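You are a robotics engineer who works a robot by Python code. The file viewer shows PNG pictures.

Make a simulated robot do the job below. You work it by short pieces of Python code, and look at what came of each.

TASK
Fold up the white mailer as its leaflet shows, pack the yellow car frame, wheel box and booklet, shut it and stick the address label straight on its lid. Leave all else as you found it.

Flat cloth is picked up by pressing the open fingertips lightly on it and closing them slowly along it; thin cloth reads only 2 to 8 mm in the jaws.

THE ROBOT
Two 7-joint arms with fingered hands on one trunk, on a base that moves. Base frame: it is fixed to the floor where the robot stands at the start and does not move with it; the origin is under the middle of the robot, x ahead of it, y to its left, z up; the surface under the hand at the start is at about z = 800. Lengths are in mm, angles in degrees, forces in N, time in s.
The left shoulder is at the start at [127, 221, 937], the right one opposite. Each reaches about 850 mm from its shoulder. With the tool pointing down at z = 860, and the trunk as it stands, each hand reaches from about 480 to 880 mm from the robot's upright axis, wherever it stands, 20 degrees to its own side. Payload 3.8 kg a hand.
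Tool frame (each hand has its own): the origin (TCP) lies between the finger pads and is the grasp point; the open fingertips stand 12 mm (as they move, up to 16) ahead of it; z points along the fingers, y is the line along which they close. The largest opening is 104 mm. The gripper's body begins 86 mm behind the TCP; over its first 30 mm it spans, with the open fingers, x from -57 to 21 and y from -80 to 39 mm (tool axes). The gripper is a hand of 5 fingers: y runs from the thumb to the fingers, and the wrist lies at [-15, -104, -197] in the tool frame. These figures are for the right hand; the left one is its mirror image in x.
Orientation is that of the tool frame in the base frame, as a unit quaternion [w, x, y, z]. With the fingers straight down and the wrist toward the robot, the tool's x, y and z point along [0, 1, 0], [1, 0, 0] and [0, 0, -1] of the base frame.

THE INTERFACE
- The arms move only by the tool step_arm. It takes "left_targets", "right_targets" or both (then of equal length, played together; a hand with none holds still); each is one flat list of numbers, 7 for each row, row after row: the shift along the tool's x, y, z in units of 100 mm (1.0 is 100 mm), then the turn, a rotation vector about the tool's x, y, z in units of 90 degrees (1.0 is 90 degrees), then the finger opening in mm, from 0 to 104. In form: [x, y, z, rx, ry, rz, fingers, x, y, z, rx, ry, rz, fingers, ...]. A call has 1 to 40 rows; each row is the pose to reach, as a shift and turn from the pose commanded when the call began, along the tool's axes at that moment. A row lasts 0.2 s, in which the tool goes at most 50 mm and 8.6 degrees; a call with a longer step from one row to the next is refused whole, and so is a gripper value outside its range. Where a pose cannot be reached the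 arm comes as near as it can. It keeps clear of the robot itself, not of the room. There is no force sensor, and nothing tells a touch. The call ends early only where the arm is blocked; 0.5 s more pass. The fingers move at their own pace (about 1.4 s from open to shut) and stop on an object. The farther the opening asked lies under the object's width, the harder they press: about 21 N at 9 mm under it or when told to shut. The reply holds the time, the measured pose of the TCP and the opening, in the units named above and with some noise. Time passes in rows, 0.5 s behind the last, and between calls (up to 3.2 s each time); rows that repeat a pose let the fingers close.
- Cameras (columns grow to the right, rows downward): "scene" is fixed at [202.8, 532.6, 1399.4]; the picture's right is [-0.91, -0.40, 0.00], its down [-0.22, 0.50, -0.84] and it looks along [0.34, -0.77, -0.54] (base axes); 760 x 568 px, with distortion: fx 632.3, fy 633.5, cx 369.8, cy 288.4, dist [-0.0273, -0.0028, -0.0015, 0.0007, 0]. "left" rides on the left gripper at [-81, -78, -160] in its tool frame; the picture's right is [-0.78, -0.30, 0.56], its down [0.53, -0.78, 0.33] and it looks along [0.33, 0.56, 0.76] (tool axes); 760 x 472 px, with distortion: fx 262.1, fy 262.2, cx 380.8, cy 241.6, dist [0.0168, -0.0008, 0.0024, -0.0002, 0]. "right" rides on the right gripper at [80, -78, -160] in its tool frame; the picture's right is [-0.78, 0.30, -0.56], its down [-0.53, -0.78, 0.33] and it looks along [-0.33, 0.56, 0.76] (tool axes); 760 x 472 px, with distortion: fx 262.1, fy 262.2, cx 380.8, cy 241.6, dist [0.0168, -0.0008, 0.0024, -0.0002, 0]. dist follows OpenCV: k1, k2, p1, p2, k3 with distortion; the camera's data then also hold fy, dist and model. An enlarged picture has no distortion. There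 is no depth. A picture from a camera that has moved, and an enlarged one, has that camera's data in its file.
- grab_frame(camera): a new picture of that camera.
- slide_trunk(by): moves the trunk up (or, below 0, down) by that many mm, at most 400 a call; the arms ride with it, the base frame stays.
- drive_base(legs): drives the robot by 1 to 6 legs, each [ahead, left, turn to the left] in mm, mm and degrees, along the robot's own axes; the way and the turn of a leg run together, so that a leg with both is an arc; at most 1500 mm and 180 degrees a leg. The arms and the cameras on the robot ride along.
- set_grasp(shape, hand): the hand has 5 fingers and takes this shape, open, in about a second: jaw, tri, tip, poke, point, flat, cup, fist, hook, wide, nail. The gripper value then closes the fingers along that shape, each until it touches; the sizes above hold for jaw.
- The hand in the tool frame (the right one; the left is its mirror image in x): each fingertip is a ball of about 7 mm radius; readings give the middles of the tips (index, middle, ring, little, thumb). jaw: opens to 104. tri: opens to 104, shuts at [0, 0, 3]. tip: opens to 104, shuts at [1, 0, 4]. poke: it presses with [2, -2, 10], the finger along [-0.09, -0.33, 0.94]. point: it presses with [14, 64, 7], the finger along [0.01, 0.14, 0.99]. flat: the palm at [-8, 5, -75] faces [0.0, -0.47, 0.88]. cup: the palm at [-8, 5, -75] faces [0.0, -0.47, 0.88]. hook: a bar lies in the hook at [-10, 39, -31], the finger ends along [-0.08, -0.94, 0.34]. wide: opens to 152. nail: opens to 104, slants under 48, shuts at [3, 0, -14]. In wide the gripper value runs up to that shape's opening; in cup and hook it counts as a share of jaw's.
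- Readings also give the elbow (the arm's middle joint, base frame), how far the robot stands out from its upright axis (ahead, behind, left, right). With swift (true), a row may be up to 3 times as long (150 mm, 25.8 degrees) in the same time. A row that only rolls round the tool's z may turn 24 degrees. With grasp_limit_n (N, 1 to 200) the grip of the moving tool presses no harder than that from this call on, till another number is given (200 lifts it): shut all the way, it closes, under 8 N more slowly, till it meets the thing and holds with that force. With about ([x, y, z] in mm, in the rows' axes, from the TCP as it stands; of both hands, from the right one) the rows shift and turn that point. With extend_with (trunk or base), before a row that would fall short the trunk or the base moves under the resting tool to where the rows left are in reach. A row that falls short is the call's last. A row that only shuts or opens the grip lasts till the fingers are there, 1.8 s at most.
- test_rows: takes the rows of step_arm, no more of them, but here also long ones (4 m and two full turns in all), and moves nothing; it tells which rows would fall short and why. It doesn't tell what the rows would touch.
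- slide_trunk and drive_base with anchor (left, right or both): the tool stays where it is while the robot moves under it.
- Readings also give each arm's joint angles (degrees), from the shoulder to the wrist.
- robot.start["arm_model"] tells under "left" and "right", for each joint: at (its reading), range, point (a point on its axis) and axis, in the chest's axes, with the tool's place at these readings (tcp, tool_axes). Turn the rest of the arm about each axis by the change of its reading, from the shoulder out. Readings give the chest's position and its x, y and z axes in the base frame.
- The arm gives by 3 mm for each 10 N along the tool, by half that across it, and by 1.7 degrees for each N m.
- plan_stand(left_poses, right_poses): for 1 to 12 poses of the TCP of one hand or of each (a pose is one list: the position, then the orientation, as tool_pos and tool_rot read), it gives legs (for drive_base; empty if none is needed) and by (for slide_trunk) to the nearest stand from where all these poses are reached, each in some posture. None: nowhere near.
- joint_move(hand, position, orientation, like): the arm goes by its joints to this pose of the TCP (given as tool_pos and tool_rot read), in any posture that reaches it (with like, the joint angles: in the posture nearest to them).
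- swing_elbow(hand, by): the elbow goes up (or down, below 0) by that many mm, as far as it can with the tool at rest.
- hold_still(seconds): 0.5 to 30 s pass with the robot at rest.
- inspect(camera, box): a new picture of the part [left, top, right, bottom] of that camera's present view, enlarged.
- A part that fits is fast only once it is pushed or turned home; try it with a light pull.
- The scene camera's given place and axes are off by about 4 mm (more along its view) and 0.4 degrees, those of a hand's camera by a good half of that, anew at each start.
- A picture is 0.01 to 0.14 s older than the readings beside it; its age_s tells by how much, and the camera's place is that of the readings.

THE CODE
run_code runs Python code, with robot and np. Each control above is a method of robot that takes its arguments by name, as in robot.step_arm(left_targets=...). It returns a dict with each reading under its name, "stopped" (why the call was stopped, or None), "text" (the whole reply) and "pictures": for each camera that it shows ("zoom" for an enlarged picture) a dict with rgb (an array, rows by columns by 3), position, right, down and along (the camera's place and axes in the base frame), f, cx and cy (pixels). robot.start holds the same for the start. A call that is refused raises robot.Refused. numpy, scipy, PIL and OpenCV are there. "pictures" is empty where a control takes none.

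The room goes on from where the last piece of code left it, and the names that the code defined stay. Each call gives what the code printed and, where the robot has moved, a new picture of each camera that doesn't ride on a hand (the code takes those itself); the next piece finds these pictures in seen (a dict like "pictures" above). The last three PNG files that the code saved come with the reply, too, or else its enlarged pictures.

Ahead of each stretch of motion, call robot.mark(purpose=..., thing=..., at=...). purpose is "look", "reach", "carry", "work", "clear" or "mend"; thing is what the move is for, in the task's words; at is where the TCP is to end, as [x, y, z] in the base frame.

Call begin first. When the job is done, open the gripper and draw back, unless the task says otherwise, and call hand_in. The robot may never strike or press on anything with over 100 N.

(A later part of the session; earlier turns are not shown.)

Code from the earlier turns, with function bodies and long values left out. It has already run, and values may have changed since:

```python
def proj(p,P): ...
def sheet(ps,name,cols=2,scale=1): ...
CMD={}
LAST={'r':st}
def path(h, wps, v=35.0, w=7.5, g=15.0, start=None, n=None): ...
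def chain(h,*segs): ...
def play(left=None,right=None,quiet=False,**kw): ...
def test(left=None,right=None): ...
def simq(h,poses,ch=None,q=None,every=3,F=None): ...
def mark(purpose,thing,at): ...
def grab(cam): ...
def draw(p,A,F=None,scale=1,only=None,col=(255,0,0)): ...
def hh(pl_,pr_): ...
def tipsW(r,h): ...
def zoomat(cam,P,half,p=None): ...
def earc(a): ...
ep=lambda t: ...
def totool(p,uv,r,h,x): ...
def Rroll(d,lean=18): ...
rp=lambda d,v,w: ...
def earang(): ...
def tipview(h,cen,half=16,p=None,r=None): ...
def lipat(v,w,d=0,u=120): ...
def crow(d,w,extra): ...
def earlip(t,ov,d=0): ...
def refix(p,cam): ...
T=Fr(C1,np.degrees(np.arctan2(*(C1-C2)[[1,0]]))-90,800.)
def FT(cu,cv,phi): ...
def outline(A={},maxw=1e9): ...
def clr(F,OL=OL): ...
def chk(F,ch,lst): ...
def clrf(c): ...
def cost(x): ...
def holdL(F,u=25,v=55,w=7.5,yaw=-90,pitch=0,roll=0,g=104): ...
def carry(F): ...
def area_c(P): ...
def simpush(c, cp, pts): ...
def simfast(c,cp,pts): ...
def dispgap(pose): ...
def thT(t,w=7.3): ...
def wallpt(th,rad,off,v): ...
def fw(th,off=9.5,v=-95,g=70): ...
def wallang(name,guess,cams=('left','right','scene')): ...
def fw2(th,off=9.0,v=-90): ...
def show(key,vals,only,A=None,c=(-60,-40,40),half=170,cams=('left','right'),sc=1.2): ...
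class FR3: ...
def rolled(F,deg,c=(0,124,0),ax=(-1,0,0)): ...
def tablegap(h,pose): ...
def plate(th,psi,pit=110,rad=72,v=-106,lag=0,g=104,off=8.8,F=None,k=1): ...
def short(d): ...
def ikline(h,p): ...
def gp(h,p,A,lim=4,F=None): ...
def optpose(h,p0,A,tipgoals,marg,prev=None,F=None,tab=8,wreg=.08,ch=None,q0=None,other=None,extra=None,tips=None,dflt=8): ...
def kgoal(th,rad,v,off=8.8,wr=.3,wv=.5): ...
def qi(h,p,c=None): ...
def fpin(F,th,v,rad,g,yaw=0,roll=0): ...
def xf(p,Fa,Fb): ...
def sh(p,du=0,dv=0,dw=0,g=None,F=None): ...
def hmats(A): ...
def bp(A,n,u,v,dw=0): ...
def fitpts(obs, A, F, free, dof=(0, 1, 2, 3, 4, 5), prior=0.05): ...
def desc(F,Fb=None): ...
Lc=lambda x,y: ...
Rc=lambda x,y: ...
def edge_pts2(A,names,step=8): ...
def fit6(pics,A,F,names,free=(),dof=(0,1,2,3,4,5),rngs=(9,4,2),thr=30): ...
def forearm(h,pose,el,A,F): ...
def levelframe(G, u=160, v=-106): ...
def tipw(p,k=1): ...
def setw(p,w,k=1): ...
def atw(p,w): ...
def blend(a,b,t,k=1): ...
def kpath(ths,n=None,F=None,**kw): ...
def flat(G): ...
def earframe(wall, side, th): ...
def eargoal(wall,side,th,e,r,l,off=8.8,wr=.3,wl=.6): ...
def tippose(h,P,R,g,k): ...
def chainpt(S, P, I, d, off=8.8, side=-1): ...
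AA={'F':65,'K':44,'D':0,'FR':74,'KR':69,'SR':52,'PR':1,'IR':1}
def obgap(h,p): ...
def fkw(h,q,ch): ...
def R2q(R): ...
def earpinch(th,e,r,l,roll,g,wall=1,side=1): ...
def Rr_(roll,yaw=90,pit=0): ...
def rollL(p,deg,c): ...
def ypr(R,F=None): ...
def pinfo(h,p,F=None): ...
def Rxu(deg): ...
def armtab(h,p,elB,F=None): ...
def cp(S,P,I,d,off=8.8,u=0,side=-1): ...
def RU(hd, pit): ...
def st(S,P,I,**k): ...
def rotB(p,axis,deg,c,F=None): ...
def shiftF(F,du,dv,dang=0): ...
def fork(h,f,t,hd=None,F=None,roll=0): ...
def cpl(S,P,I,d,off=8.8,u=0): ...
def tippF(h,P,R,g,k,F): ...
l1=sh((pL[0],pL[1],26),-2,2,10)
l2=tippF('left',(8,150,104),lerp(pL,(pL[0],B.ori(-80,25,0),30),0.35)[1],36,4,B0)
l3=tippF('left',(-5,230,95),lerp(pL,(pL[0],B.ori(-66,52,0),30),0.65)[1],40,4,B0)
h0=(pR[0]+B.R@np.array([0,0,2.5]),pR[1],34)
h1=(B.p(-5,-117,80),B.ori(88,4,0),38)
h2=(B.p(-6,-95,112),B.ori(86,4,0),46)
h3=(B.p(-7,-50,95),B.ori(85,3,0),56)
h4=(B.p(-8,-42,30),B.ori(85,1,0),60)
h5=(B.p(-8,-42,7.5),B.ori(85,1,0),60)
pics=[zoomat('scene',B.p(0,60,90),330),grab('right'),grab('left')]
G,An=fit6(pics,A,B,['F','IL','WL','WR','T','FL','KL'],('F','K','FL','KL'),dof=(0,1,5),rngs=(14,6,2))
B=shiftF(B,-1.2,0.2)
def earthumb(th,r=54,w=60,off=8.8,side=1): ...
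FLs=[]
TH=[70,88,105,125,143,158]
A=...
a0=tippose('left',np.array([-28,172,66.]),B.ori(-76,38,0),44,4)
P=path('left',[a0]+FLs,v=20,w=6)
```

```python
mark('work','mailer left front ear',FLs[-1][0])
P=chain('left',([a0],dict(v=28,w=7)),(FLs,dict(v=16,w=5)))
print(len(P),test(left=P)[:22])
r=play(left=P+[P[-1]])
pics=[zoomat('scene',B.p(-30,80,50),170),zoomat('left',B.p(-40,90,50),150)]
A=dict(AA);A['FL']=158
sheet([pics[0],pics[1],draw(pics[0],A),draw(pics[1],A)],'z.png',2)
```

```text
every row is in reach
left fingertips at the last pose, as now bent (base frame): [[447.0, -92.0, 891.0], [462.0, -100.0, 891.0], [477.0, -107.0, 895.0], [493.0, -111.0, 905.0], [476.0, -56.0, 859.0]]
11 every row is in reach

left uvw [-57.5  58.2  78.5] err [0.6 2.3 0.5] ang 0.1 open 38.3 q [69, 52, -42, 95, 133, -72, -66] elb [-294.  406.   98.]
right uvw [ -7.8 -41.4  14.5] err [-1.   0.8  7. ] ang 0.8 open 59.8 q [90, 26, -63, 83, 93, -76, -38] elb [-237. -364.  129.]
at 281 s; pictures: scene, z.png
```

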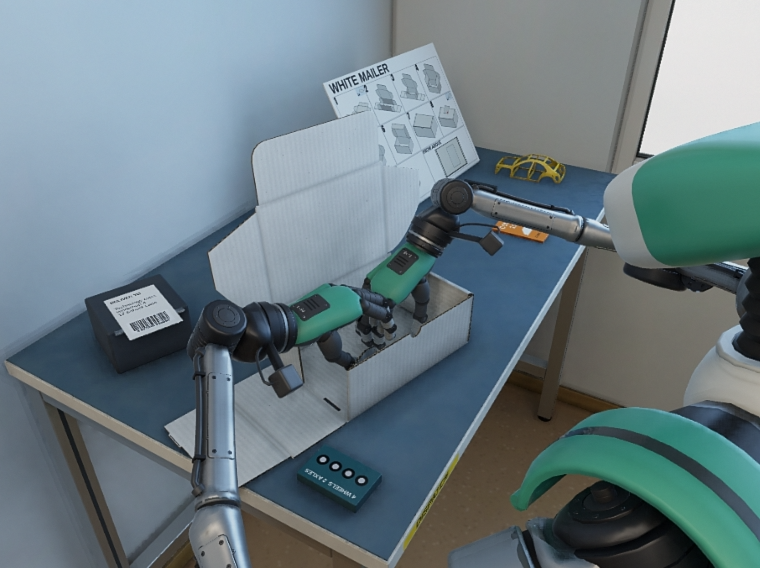

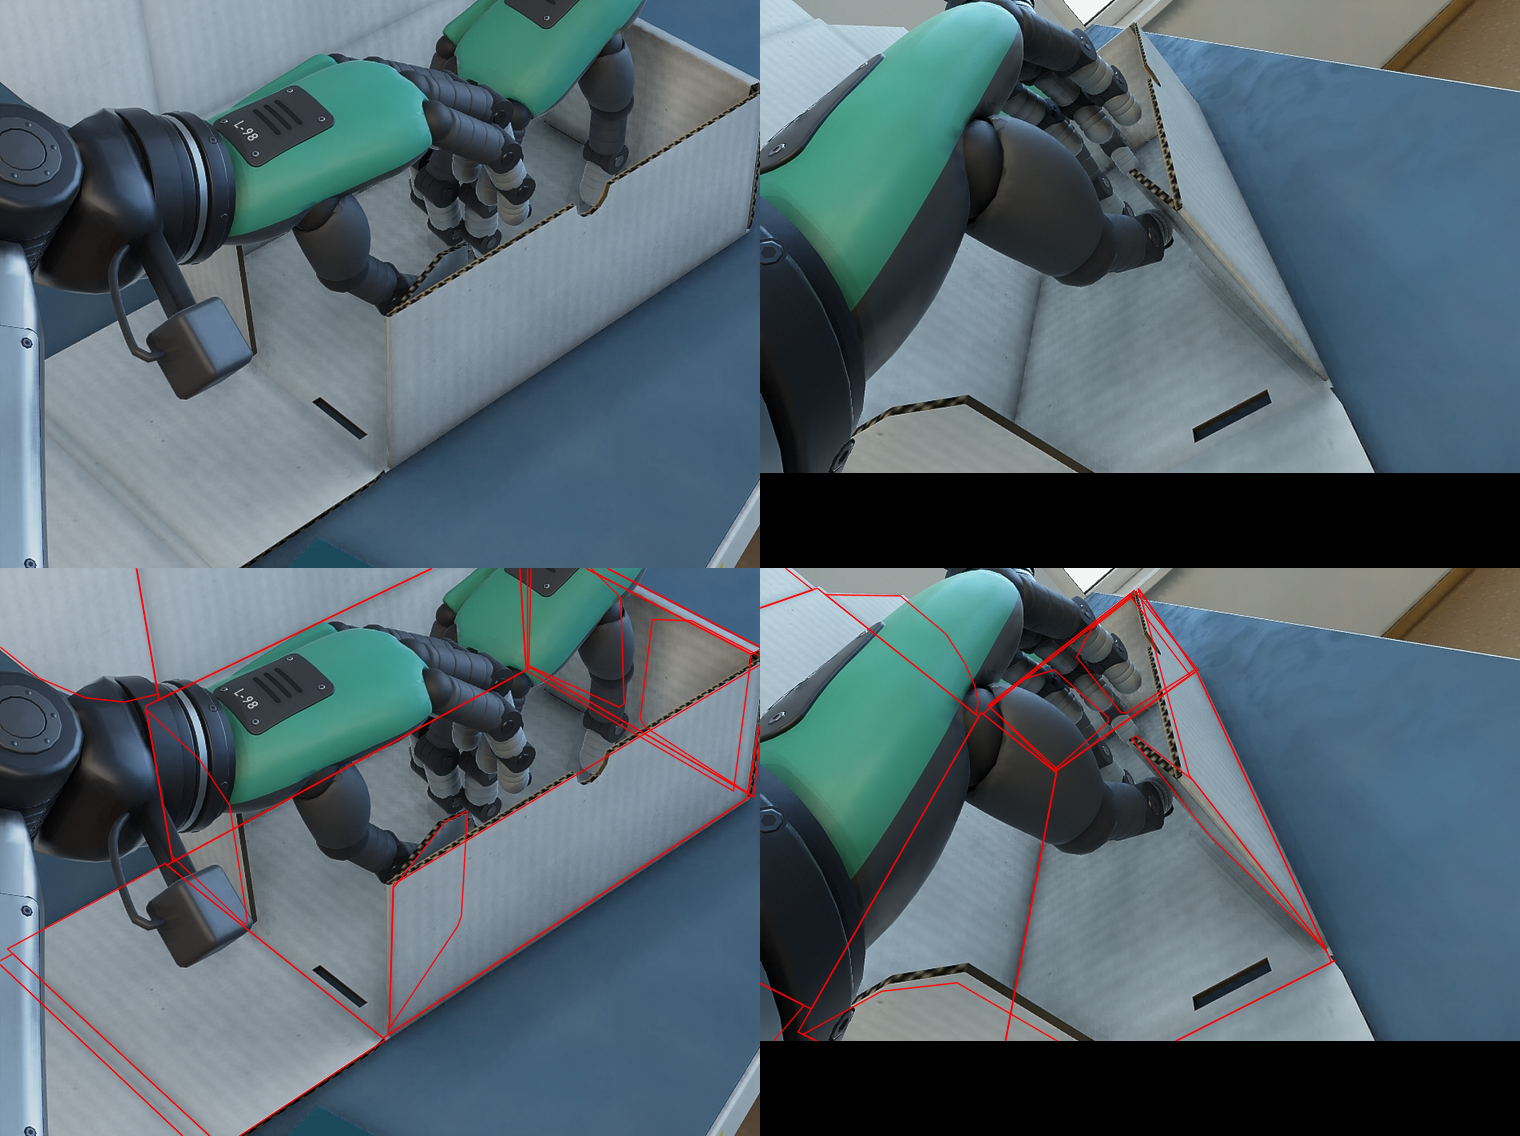

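```python
B1=shiftF(B,0,25)
a1=tippose('left',np.array([-24,185,76.]),B.ori(-74,42,0),42,4)
l4=tippF('left',(-14,324,32),B1.ori(-62,56,0),40,4,B1)
Pa=path('left',[FLs[3],FLs[1],a1],v=26,w=7)
Pb=path('left',[l4],v=30,w=7,start=Pa[-1])
R1=sh(CMD['right'],0,27,0.5)
Pr=[CMD['right']]*len(Pa)+path('right',[R1],n=len(Pb))
for p in Pa+Pb: print(pinfo('left',p)[11],gp('left',p,dict(AA,FL=100),4))
simq('left',Pa+Pb,every=3)
print(test(left=Pa+Pb,right=Pr)[:22])
mark('reach','mailer left side wall',l4[0])
r=play(left=Pa+Pb,right=Pr)
A=dict(AA);A.update(FL=86,KL=82)
pics=[zoomat('scene',B1.p(0,60,90),330),grab('right'),grab('left')]
G,An=fit6(pics,A,B1,['F','IL','WL','WR','T','FL','KL'],('F','K','FL','KL'),dof=(0,1,5),rngs=(14,6,2))
print(desc(G,B1),{k:round(float(v),1) for k,v in An.items()})
sheet([pics[0],pics[2],draw(pics[0],An,G),draw(pics[2],An,G)],'z.png',2)
```

```text
[-38.0, 95.0, 60.0] {'th-FL': -8}
[-32.0, 118.0, 60.0] {'th-FL': -3}
[-28.0, 142.0, 63.0] {}
[-26.0, 163.0, 69.0] {}
[-24.0, 185.0, 76.0] {}
[-22.0, 212.0, 69.0] {}
[-21.0, 240.0, 61.0] {}
[-19.0, 267.0, 54.0] {}
[-18.0, 294.0, 46.0] {}
[-16.0, 322.0, 39.0] {}
[-14.0, 349.0, 32.0] {}
0 [70, 54, -42, 95, 131, -69, -64] 0.0 0.0 [-300.  414.  104.]
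3 [59, 67, -34, 99, 140, -59, -67] 0.0 0.0 [-355.  456.  123.]
6 [41, 77, -23, 95, 160, -57, -85] 0.0 0.0 [-401.  477.  143.]
9 [23, 70, -2, 83, 161, -67, -91] 0.0 0.0 [-419.  471.  107.]
10 [23, 68, 0, 77, 161, -70, -92] 0.0 0.0 [-419.  467.   96.]
every row is in reach
left fingertips at the last pose, as now bent (base frame): [[617.0, 147.0, 876.0], [634.0, 148.0, 876.0], [650.0, 152.0, 879.0], [665.0, 162.0, 888.0], [622.0, 179.0, 831.0]]
right fingertips at the last pose, as now bent (base frame): [[495.0, -124.0, 805.0], [510.0, -132.0, 805.0], [525.0, -140.0, 809.0], [540.0, -144.0, 821.0], [465.0, -193.0, 805.0]]
every row is in reach

left uvw [ -7.5 337.3  57.9] err [0.2 0.2 1.2] ang 0.5 open 39.2 q [26, 54, 13, 77, 141, -76, -81] elb [-409.  439.   44.]
right uvw [ -7.2 -18.4  15.4] err [-0.4 -3.2  7.4] ang 1.0 open 57.4 q [91, 22, -64, 81, 92, -75, -36] elb [-232. -342.  131.]
fit6 n [139, 42, 87] med 0.78 [-0.6 -9.2 -0.8  1.  -0.1 -2.8  0.3] {'F': 87.6, 'K': 84.0, 'FL': 83.2, 'KL': 82.3}
origin [-0.6 -9.2  0. ] rot(u,v,w) [ 0.   0.  -0.8]
None {'F': 87.6, 'K': 84.0, 'D': 0.0, 'FR': 90.0, 'KR': 90.0, 'SR': 90.0, 'PR': 90.0, 'IR': 90.0, 'FL': 83.2, 'KL': 82.3, 'SL': 0.0, 'PL': 0.0, 'IL': 0.0}
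at 284 s; pictures: scene, z.png
```

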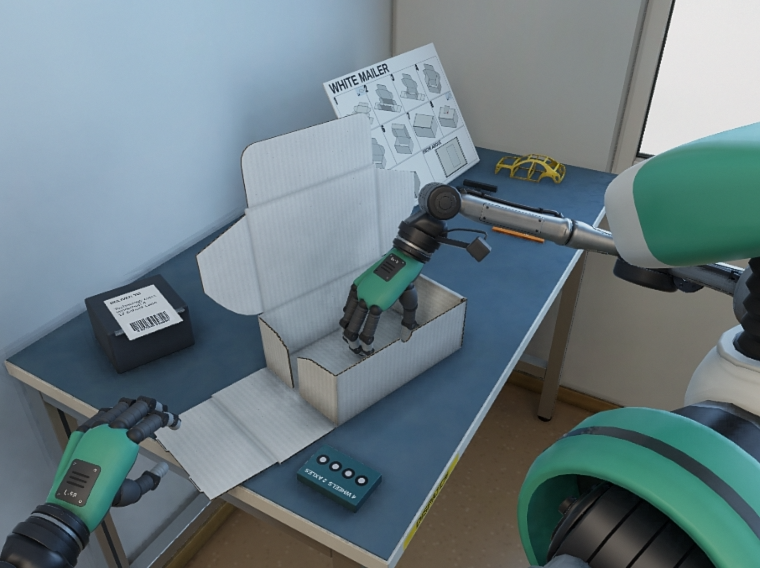

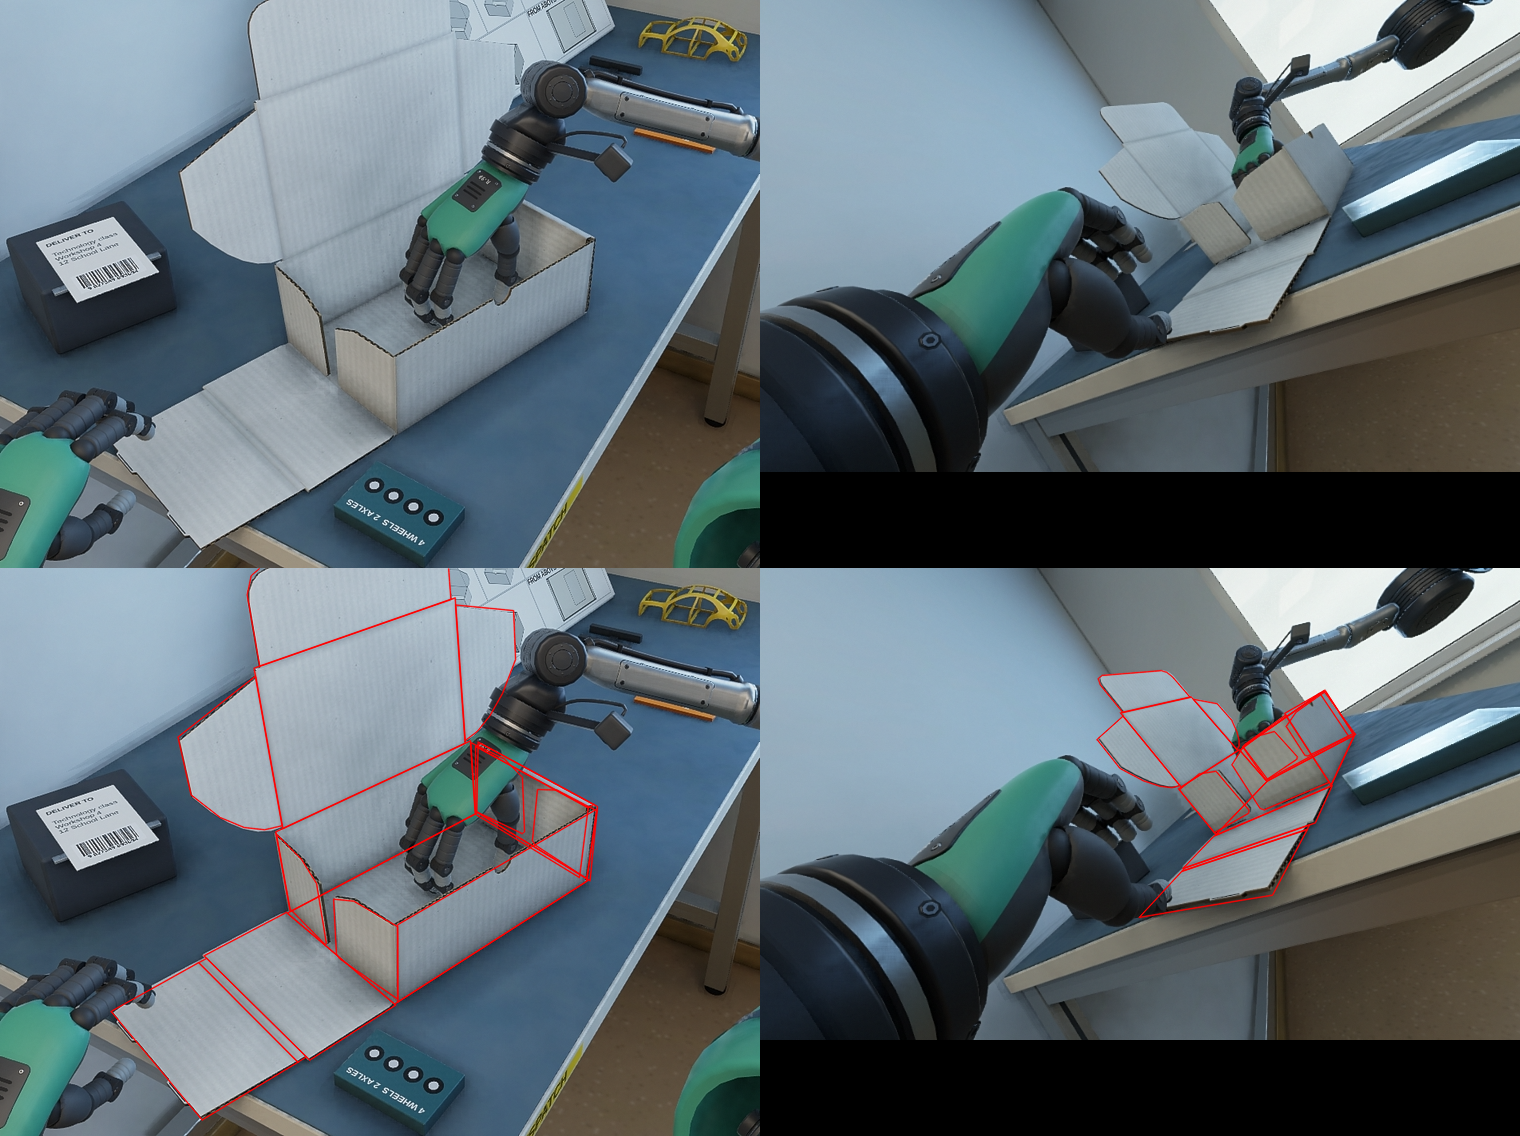

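```python
B=flat(G); AA.update(F=87,K=84,FL=83,KL=82)
zl=zoomat('left',B.p(-15,295,0),80)
q=draw(zl,AA)
im=(q['rgb'] if isinstance(q,dict) else q).copy()
import cv2
pts=np.array([proj(zl,T.p(u,0,0)) for u in np.linspace(150,400,12)]).reshape(-1,2)
cv2.polylines(im,[pts.astype(np.int32)],False,(0,255,0),1)
sheet([zl,dict(zl,rgb=im)],'z.png',2)
for u in (-30,-20,-10): print(u,np.round(T.inv(B.p(u,305.2,0)),1))
Rb=sh(CMD['right'],0,-7,0)
print(pinfo('right',Rb))
def stl(S,P,I,**k):
    A=dict(AA);A.update(SL=S,PL=P,IL=I)
    if S>40: A.update(FL=90,KL=90)
    A.update(k); return A
for PI in (35,45,50,55,60): print(PI,gp('right',Rb,stl(90,PI,PI),30))
```

```text
-30 [252.7  22.7   0. ]
-20 [262.3  19.6   0. ]
-10 [271.8  16.6   0. ]
('P', [-6.0, -38.0, 8.0], 'head', 86, 'y', [0.07, 1.0, 0.02], 'z', [0.0, 0.02, -1.0], 'g', 60.0, 'thumb', [-9.0, -76.0, 5.0], 'idx', [-9.0, -1.0, 5.0], 'mid', [8.0, -2.0, 5.0])
35 {'f2-base': -2, 'f1-base': -6, 'f0-base': -5, 'f3-base': 14, 'th-base': -6, 'wrist-SR': 26, 'wrist-PR': 24, 'wrist-IR': 24, 'th-IR': 28}
45 {'f2-base': -2, 'f1-base': -6, 'f0-base': -5, 'f3-base': 14, 'th-base': -6, 'wrist-SR': 26, 'wrist-PR': 24, 'wrist-IR': 24, 'th-IR': 28}
50 {'f2-base': -2, 'f1-base': -6, 'f0-base': -5, 'f3-base': 14, 'th-base': -6, 'f2-IL': 26, 'f1-IL': 23, 'f0-IL': 28, 'f3-IL': 29, 'wrist-SR': 26, 'wrist-PR': 24, 'wrist-IR': 24, 'th-IR': 28}
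55 {'f2-base': -2, 'f1-base': -6, 'f0-base': -5, 'f3-base': 14, 'th-base': -6, 'f2-IL': 22, 'f1-IL': 19, 'f0-IL': 27, 'f3-IL': 27, 'wrist-SR': 26, 'wrist-PR': 24, 'wrist-IR': 24, 'th-IR': 28}
60 {'f2-base': -2, 'f1-base': -6, 'f0-base': -5, 'f3-base': 14, 'th-base': -6, 'f2-IL': 23, 'f1-IL': 19, 'f0-IL': 29, 'wrist-SR': 26, 'wrist-PR': 24, 'wrist-IR': 24, 'th-IR': 28}
at 284 s; pictures: z.png
```

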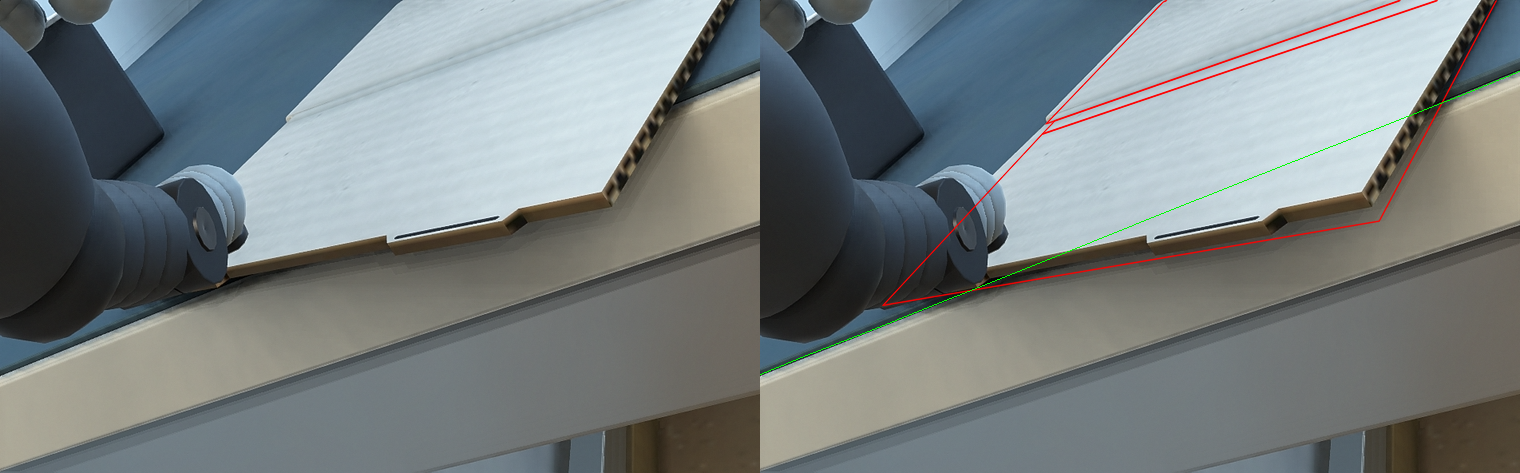

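```python
l5=tippose('left',np.array([-20,321,-9.]),B.ori(-62,58,0),40,4)
l6=tippose('left',np.array([-20,296,-10.]),B.ori(-62,58,0),40,4)
LH1=[]
for S,d,hd,pit,u in [(8,74,-63,58,-20),(20,72,-66,56,-19),(34,69,-70,54,-17),(48,66,-74,53,-15),(60,63,-78,53,-13)]:
    p=tippose('left',cpl(S,0,0,d,8.8,u=u),B.ori(hd,pit,0),40,4); LH1.append(p)
    print(S,pinfo('left',p)[11],gp('left',p,stl(S,0,0),6),obgap('left',p))
Pa=chain('left',([l5],dict(v=20)),([l6],dict(v=13)))
Pb=path('left',LH1,v=16,w=5,start=Pa[-1])
simq('left',Pa+Pb,every=4)
Pr=path('right',[Rb],n=len(Pa))
print(test(left=Pa+Pb)[:22])
mark('work','mailer left side wall',LH1[-1][0])
r=play(left=Pa+Pb,right=Pr+[Pr[-1]]*len(Pb))
A=stl(53,5.5,5.5)
pics=[zoomat('scene',B.p(0,60,90),300),grab('right'),grab('left')]
G,An=fit6(pics,A,B,['F','IL','WL','WR','T'],('F','K','SL','IL'),dof=(0,1,2,3,4,5),rngs=(16,8,3,2))
print(desc(G,B),{k:round(float(v),1) for k,v in An.items()})
sheet([pics[0],pics[2],draw(pics[0],An,G),draw(pics[2],An,G)],'z.png',2)
```

```text
8 [-20.0, 294.0, 17.0] {'th-IL': -5} {}
20 [-19.0, 286.0, 51.0] {'th-IL': -3} {}
34 [-17.0, 266.0, 87.0] {'th-IL': -1} {}
48 [-15.0, 240.0, 116.0] {'th-IL': -1} {}
60 [-13.0, 212.0, 135.0] {'th-IL': -1} {}
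0 [25, 53, 12, 76, 141, -77, -83] 0.0 0.0 [-415.  410.   39.]
4 [23, 49, 11, 80, 140, -74, -86] 0.0 0.0 [-421.  397.   20.]
8 [28, 54, 9, 83, 141, -74, -78] 0.0 0.0 [-408.  411.   43.]
12 [39, 56, 2, 85, 140, -75, -71] 0.0 0.0 [-381.  415.   64.]
16 [51, 54, -6, 85, 138, -77, -65] 0.0 0.0 [-347.  404.   74.]
every row is in reach
left fingertips at the last pose, as now bent (base frame): [[563.0, 33.0, 978.0], [580.0, 30.0, 978.0], [596.0, 29.0, 982.0], [613.0, 34.0, 990.0], [576.0, 65.0, 935.0]]
every row is in reach

left uvw [-10.1 196.1 158.6] err [-0.2 -1.2 -0.5] ang 0.1 open 40.2 q [51, 54, -5, 86, 137, -77, -64] elb [-344.  402.   70.]
right uvw [ -5.  -37.2  13.7] err [0.8 0.8 5.7] ang 0.8 open 56.8 q [91, 23, -64, 82, 92, -75, -36] elb [-229. -367.  132.]
fit6 n [83, 30, 72] med 0.39 [ 0.9 -0.4 -2.   0.   0.4  0.  -0.4  0.5 -0.7  4.3] {'F': 86.6, 'K': 84.5, 'SL': 52.3, 'IL': 9.8}
origin [ 0.9 -0.4 -2. ] rot(u,v,w) [0.  0.4 0. ]
None {'F': 86.6, 'K': 84.5, 'D': 0.0, 'FR': 90.0, 'KR': 90.0, 'SR': 90.0, 'PR': 90.0, 'IR': 90.0, 'FL': 90.0, 'KL': 90.0, 'SL': 52.3, 'PL': 5.5, 'IL': 9.8}
at 289 s; pictures: scene, z.png
```

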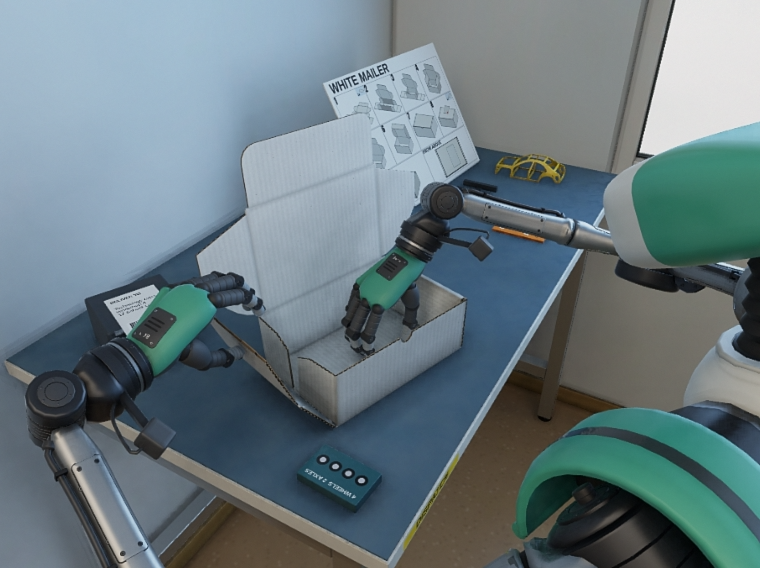

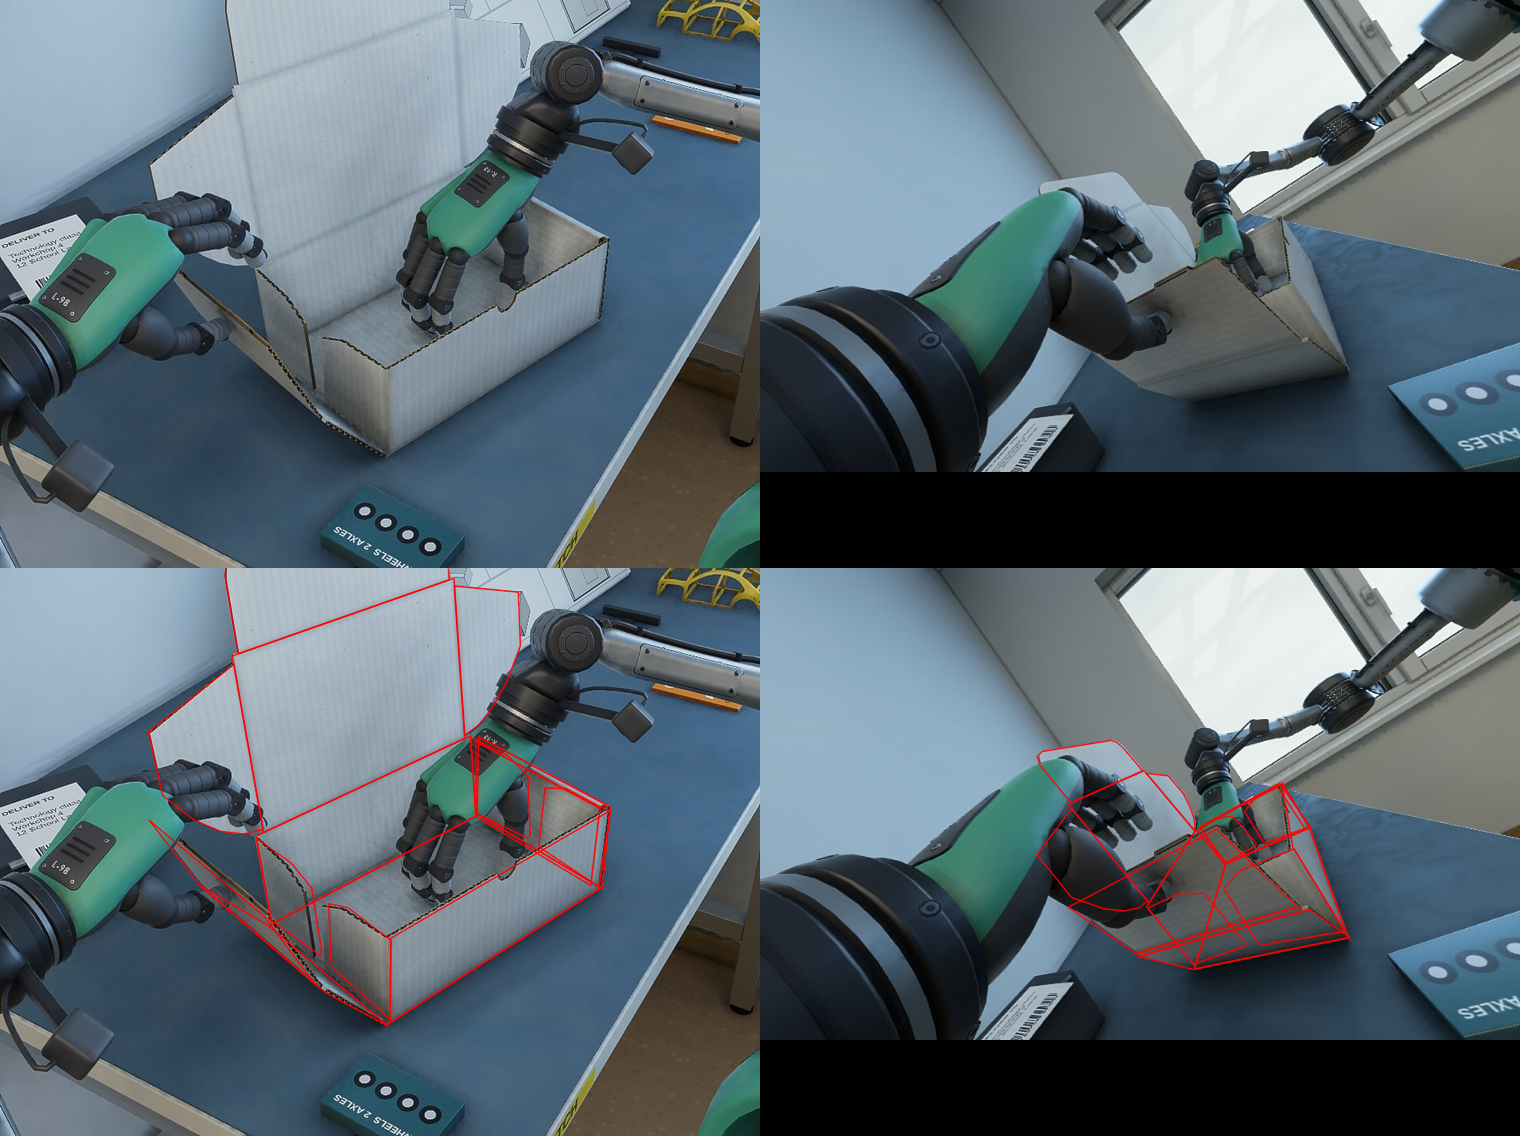

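```python
B=shiftF(B,0.6,-0.5)
LH2=[];SL2=[]
for S,PI,d,hd,pit,g,u in [(67,8,59,-81,54,40,-11),(80,10,54,-85,56,36,-9),(90,13,49,-88,59,28,-7),(90,19,44,-90,61,17,-5),(90,24,41,-90,59,12,-4)]:
    p=tippose('left',cpl(S,PI,PI,d,8.8,u=u),B.ori(hd,pit,0),g,4); LH2.append(p);SL2.append((S,PI,PI))
LH3=[];SL3=[]
for PI,d,pit,g in [(25,67,39,16),(27,66,31,44)]:
    p=tippose('left',cpl(90,PI,PI,d,8.8,u=7),B.ori(-90,pit,0),g,1); LH3.append(p);SL3.append((90,PI,PI))
for PI,d,tv,tw in [(30,66,141,99),(36,65,139,74),(44,64,135,62),(54,63,134,58),(64,62,133.5,52),(74,62,133.5,42),(82,61,133.5,35)]:
    p=fork('left',cpl(90,PI,PI,d,8.8,u=-4),(0,tv,tw)); LH3.append(p);SL3.append((90,PI,PI))
for p,s in zip(LH2+LH3,SL2+SL3):
    i=pinfo('left',p)
    print(s,i[1],'pit',round(np.degrees(np.arcsin(i[5][2]))),'g',round(p[2]),'th',i[11],'mid',i[15],gp('left',p,stl(*s),5),hh(p,CMD['right'])[0])
P=path('left',LH2+LH3,v=14,w=5,g=10)
simq('left',P,every=5)
P=path('left',LH2,v=15,w=5,g=9); print(len(P),test(left=P)[:20])
mark('work','mailer left side wall and inner panel',LH2[-1][0])
r=play(left=P)
print(np.round([B.inv(t) for t in tipsW(LAST['r'],'left')],1))
pics=[zoomat('scene',B.p(0,60,90),230),zoomat('right',B.p(0,100,100),170),zoomat('left',B.p(0,100,100),170)]
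A=stl(90,22,22)
sheet([pics[0],pics[2],draw(pics[0],A),draw(pics[2],A)],'z.png',2)
```

```text
(67, 8, 8) [-9.0, 163.0, 172.0] pit 54 g 40 th [-11.0, 177.0, 148.0] mid [5.0, 146.0, 192.0] {'th-IL': -1} 162
(80, 10, 10) [-8.0, 127.0, 174.0] pit 56 g 36 th [-9.0, 139.0, 151.0] mid [5.0, 111.0, 193.0] {'th-IL': -1} 135
(90, 13, 13) [-7.0, 100.0, 166.0] pit 59 g 28 th [-7.0, 109.0, 146.0] mid [5.0, 86.0, 182.0] {'f2-IL': 3, 'f1-IL': -1, 'f0-IL': -1, 'th-IL': -1} 109
(90, 19, 19) [-5.0, 96.0, 153.0] pit 60 g 17 th [-5.0, 102.0, 138.0] mid [6.0, 85.0, 165.0] {'f1-IL': 4, 'f0-IL': 4, 'th-IL': -1} 99
(90, 24, 24) [-4.0, 92.0, 145.0] pit 59 g 12 th [-4.0, 97.0, 131.0] mid [7.0, 82.0, 154.0] {'th-IL': -1} 89
(90, 25, 25) [-4.0, 90.0, 141.0] pit 39 g 16 th [-4.0, 100.0, 128.0] mid [7.0, 75.0, 147.0] {'f2-IL': 4, 'f1-IL': 0, 'f0-IL': 0, 'th-IL': 1} 80
(90, 27, 27) [-4.0, 100.0, 131.0] pit 31 g 44 th [-4.0, 124.0, 114.0] mid [7.0, 73.0, 143.0] {'f2-IL': 4, 'f1-IL': 0, 'f0-IL': 0} 76
(90, 30, 30) [-4.0, 106.0, 121.0] pit 29 g 68 th [-4.0, 141.0, 99.0] mid [7.0, 68.0, 137.0] {'f2-IL': 4, 'f1-IL': 0, 'f0-IL': 0} 69
(90, 36, 36) [-4.0, 101.0, 102.0] pit 34 g 79 th [-4.0, 139.0, 74.0] mid [7.0, 61.0, 125.0] {'f2-IL': 4, 'f1-IL': 0, 'f0-IL': 1} 57
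(90, 44, 44) [-4.0, 96.0, 87.0] pit 30 g 77 th [-4.0, 135.0, 62.0] mid [7.0, 55.0, 107.0] {'th-SL': 1, 'f2-IL': 4, 'f1-IL': 0, 'f0-IL': 0} 46
(90, 54, 54) [-4.0, 95.0, 74.0] pit 19 g 68 th [-4.0, 134.0, 58.0] mid [7.0, 55.0, 84.0] {'th-FL': 4, 'th-SL': 0, 'f2-IL': 4, 'f1-IL': 0, 'f0-IL': 0} 36
(90, 64, 64) [-4.0, 98.0, 60.0] pit 9 g 56 th [-4.0, 134.0, 52.0] mid [7.0, 63.0, 62.0] {'th-FL': 4, 'th-SL': 0, 'th-PL': 4, 'f2-IL': 3, 'f1-IL': 0, 'f0-IL': 0} 33
(90, 74, 74) [-4.0, 105.0, 46.0] pit 3 g 42 th [-4.0, 134.0, 42.0] mid [7.0, 76.0, 44.0] {'th-FL': 4, 'th-SL': 0, 'th-PL': 0, 'f2-IL': 3, 'f1-IL': 0, 'f0-IL': 0} 36
(90, 82, 82) [-4.0, 112.0, 38.0] pit 2 g 27 th [-4.0, 134.0, 35.0] mid [7.0, 91.0, 35.0] {'th-FL': 4, 'th-SL': 0, 'th-PL': 4, 'f2-IL': 2, 'f1-IL': 0, 'f0-IL': 0} 37
0 [52, 52, -7, 86, 137, -77, -63] 0.0 0.0 [-340.  400.   70.]
5 [58, 44, -13, 85, 136, -76, -63] 0.0 0.0 [-308.  368.   59.]
10 [64, 42, -20, 83, 131, -80, -63] 0.0 0.0 [-290.  357.   66.]
15 [74, 45, -28, 84, 120, -85, -56] 0.0 0.0 [-275.  365.  102.]
20 [69, 45, -29, 85, 118, -83, -60] 0.0 0.0 [-285.  366.   87.]
25 [79, 45, -41, 87, 101, -89, -52] 0.0 0.0 [-264.  359.  114.]
27 [79, 45, -43, 87, 99, -90, -52] 0.0 0.0 [-264.  360.  115.]
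every row is in reach
left fingertips at the last pose, as now bent (base frame): [[524.0, -62.0, 966.0], [539.0, -69.0, 966.0], [555.0, -73.0, 969.0], [573.0, -70.0, 977.0], [541.0, -38.0, 919.0]]
9 every row is in reac
left uvw [ -4.1  93.9 144.8] err [-0.1  2.   0.1] ang 0.3 open 23.4 q [59, 40, -16, 82, 137, -78, -68] elb [-295.  351.   47.]
right uvw [ -5.7 -36.7  13.7] err [0.6 0.9 5.7] ang 0.8 open 56.8 q [91, 23, -64, 82, 92, -75, -36] elb [-228. -366.  132.]
[[-10.6  83.9 156.2]
 [  6.9  81.9 159. ]
 [ 22.8  86.5 157.6]
 [ 38.5  95.5 165.8]
 [ -4.7  99.3 136.7]]
at 291 s; pictures: scene, z.png
```

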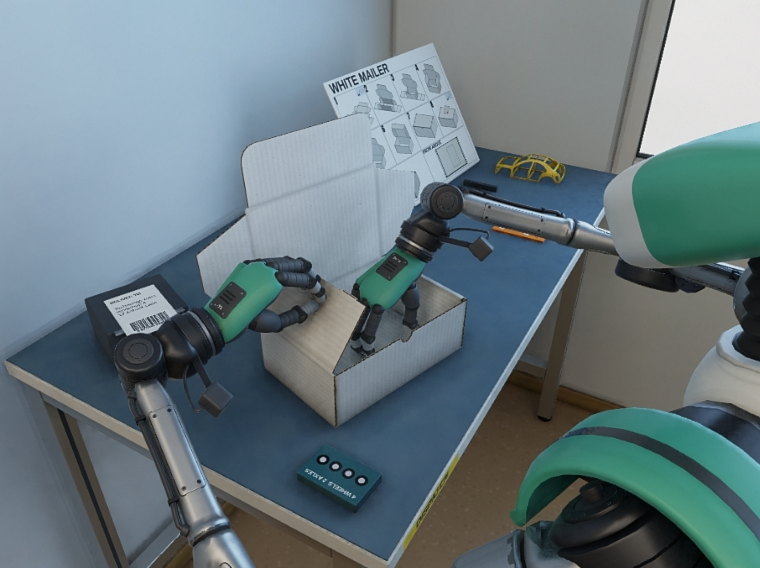

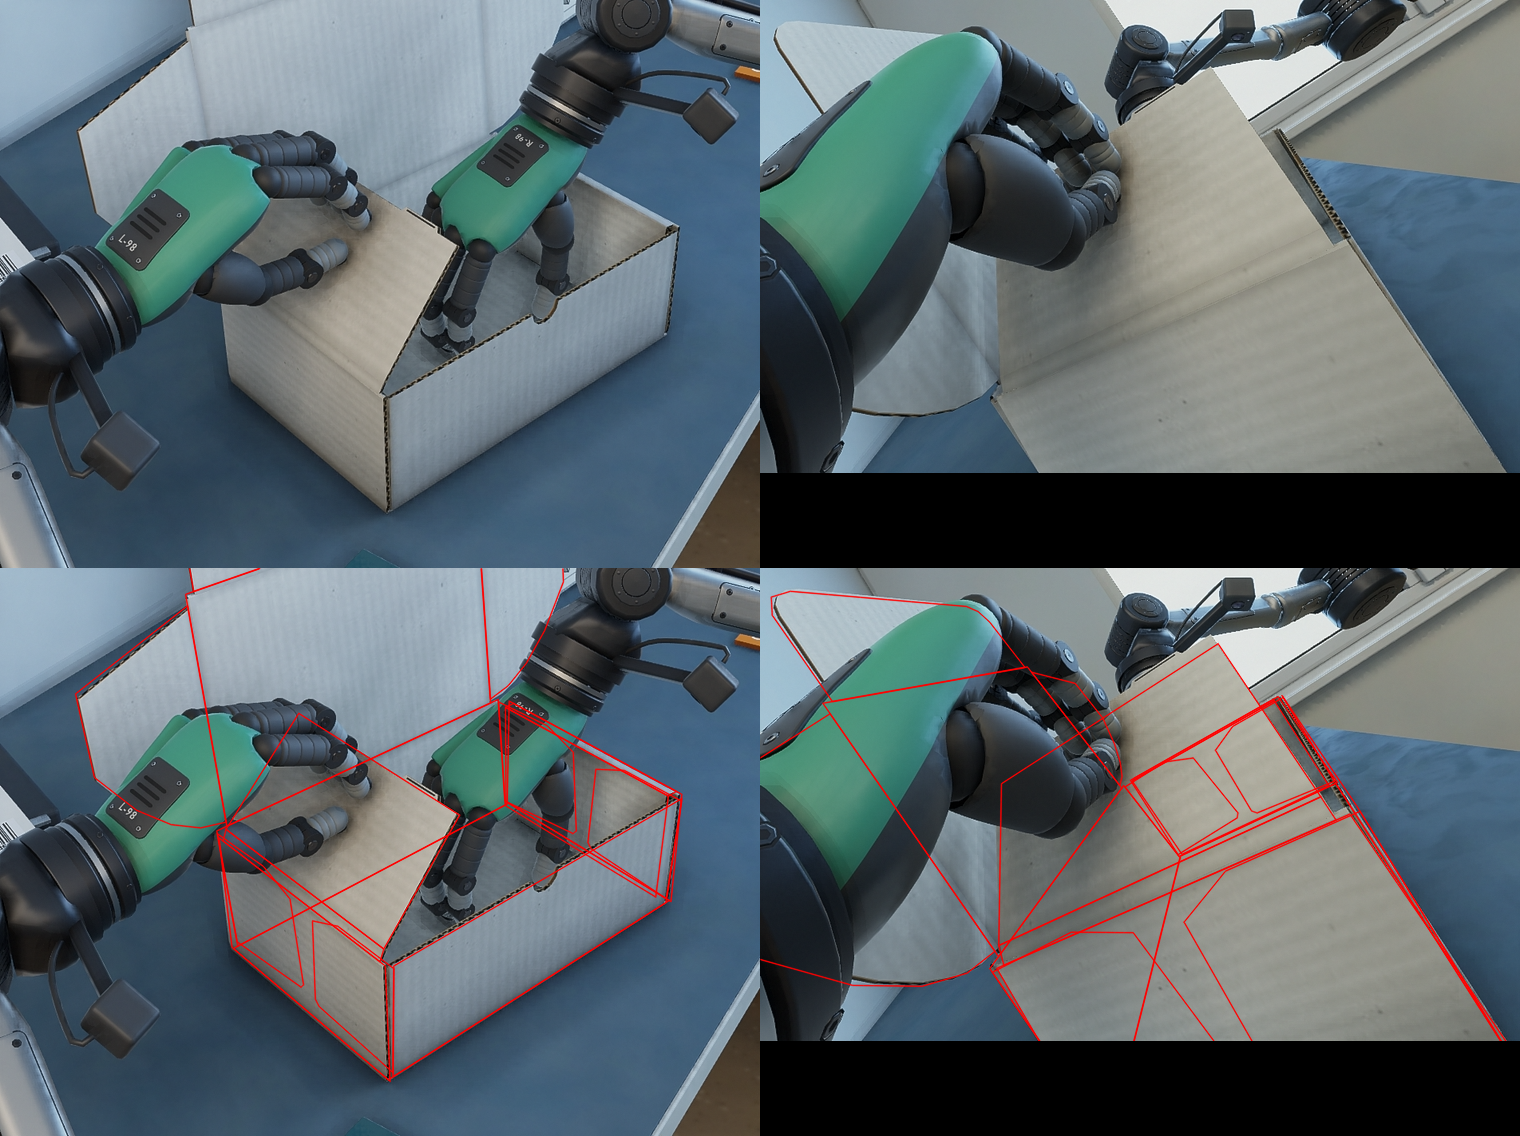

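```python
pf=fork('left',cpl(90,90,90,59,8.8,u=-4),(0,133.3,31)); pf=(pf[0],pf[1],0.0)
pf1=sh(rotB(pf,(1,0,0),-8,(0,105,31)),0,2,1.5)
print(pinfo('left',pf1))
P=chain('left',(LH3,dict(v=12,w=5,g=9)),([pf1],dict(v=4,w=2.5,g=7)))
print(len(P),test(left=P)[:20])
mark('work','mailer left inner panel',pf1[0])
r=play(left=P+[P[-1]]*3)
print(np.round([B.inv(t) for t in tipsW(LAST['r'],'left')],1))
pics=[zoomat('scene',B.p(0,80,60),170),zoomat('right',B.p(0,110,30),110),zoomat('left',B.p(0,118,70),120),grab('right')]
sheet(pics,'z.png',2)
```

```text
('P', [-4.0, 123.0, 34.0], 'head', -90, 'y', [0.0, -0.98, 0.19], 'z', [-0.0, -0.19, -0.98], 'g', 0.0, 'thumb', [-4.0, 130.0, 29.0], 'idx', [-10.0, 115.0, 31.0], 'mid', [7.0, 115.0, 31.0])
every row is in reach
left fingertips at the last pose, as now bent (base frame): [[540.0, -26.0, 834.0], [553.0, -37.0, 834.0], [568.0, -43.0, 836.0], [582.0, -50.0, 849.0], [549.0, -17.0, 834.0]]
25 every row is in reac
left uvw [ -4.2 121.9  33.7] err [-0.2 -0.7  0.1] ang 0.3 open 30.5 q [74, 48, -38, 86, 106, -87, -58] elb [-281.  369.  102.]
right uvw [ -5.6 -36.9  13.7] err [0.8 0.6 5.7] ang 0.8 open 56.7 q [91, 23, -64, 82, 92, -75, -36] elb [-231. -367.  130.]
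[[-10.3  97.9  34.9]
 [  6.8  96.4  35.5]
 [ 23.   93.5  38.8]
 [ 37.5  82.9  53.5]
 [ -4.8 130.7  30.7]]
at 297 s; pictures: scene, z.png
```

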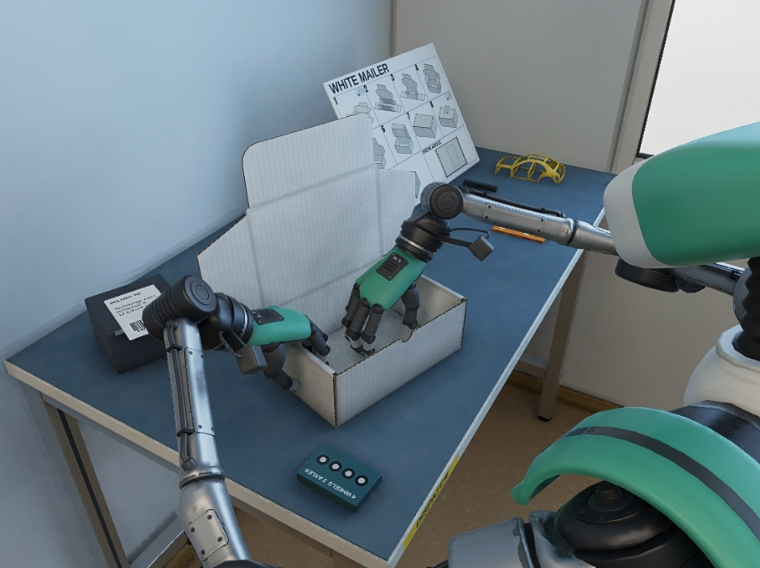

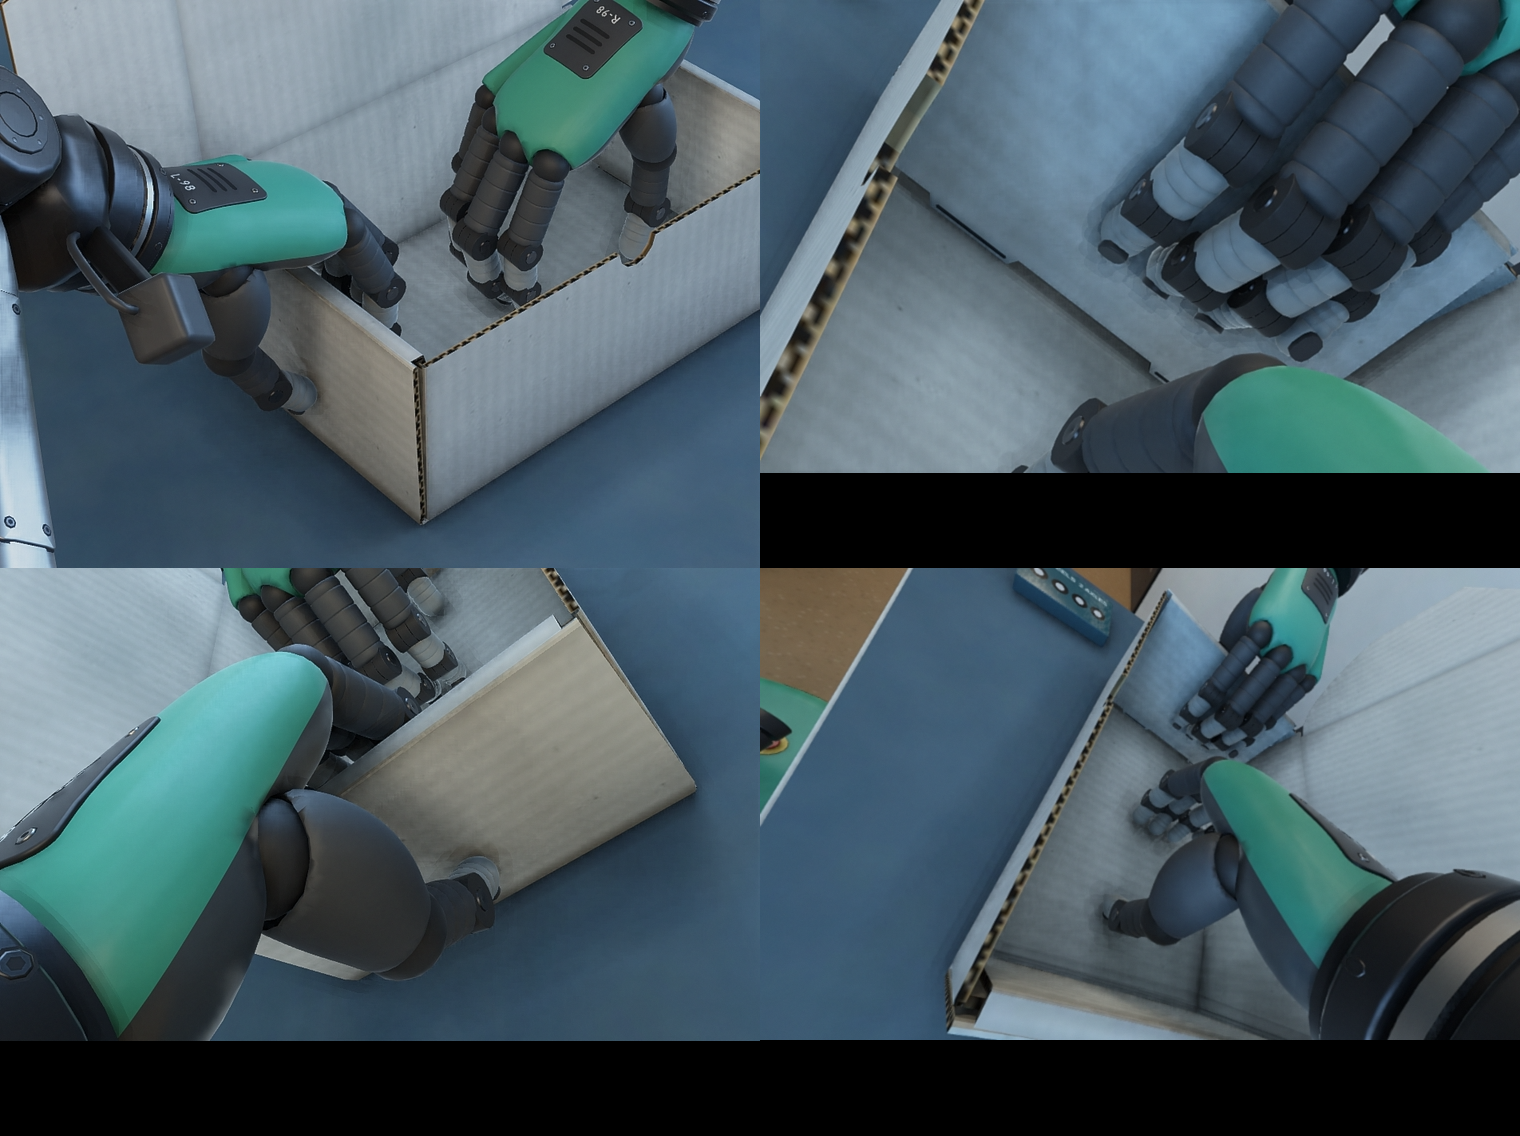

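```python
for w in (31,27,24,21):
    q=fork('left',cpl(90,85,85,90-w,8.8,u=-4),(0,133.3,w))
    print(w,pinfo('left',q)[1],round(q[2]),gp('left',q,stl(90,85,85),4))
q0=(B.p(-4,118,27),B.ori(-90,0,0),24)
q1=(B.p(-4,119.5,27),B.ori(-90,0,0),0)
q2=sh(rotB(q1,(1,0,0),-8,(0,105,24)),0,3,1.5)
print(pinfo('left',q2),gp('left',(q2[0],q2[1],14),stl(90,88,88),4))
P=path('left',[q0],v=4,w=4,g=24)
P=[(p[0],p[1],24) for p in P]
P+= [q1]*4
P+=path('left',[q2],v=3,w=2.5,start=q1)
r=play(left=P+[P[-1]]*2)
print(np.round([B.inv(t) for t in tipsW(LAST['r'],'left')],1))
pics=[zoomat('scene',B.p(0,80,60),170),zoomat('right',B.p(0,110,30),110)]
sheet(pics,'z.png',2)
```

```text
31 [-4.0, 115.0, 36.0] 21 {'th-FL': 3, 'th-SL': -1, 'f2-IL': 1, 'f1-IL': 0, 'f0-IL': 0, 'f3-IL': 3}
27 [-4.0, 115.0, 32.0] 22 {'th-FL': 3, 'th-SL': -1, 'f2-IL': 1, 'f1-IL': 0, 'f0-IL': 0, 'f3-IL': 3}
24 [-4.0, 115.0, 29.0] 22 {'th-FL': 3, 'th-SL': -1, 'f2-IL': 1, 'f1-IL': 0, 'f0-IL': 0, 'f3-IL': 3}
21 [-4.0, 115.0, 26.0] 23 {'th-FL': 3, 'th-SL': -1, 'f2-IL': 1, 'f1-IL': 0, 'f0-IL': 0, 'f3-IL': 3}
('P', [-4.0, 123.0, 26.0], 'head', -90, 'y', [0.0, -0.99, 0.14], 'z', [-0.0, -0.14, -0.99], 'g', 0, 'thumb', [-4.0, 130.0, 22.0], 'idx', [-10.0, 115.0, 23.0], 'mid', [7.0, 115.0, 23.0]) {'f0-FL': 4, 'f1-KL': 4, 'f3-KL': 4, 'th-SL': 3, 'f2-IL': -5, 'f1-IL': -5, 'f0-IL': -5, 'f3-IL': -4}
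left uvw [ -4.3 123.4  31.7] err [-0.3  0.6  5.2] ang 0.3 open 27.1 q [75, 48, -40, 87, 104, -87, -56] elb [-278.  374.  107.]
right uvw [ -6.9 -36.7  15. ] err [-0.5  0.8  7. ] ang 0.8 open 56.7 q [91, 23, -64, 82, 92, -75, -36] elb [-229. -368.  131.]
[[ -9.4 102.1  31.7]
 [  7.4 101.3  31.7]
 [ 23.6 101.3  35.3]
 [ 39.3  83.7  49.5]
 [ -5.5 131.4  30.8]]
at 300 s; pictures: scene, z.png
```

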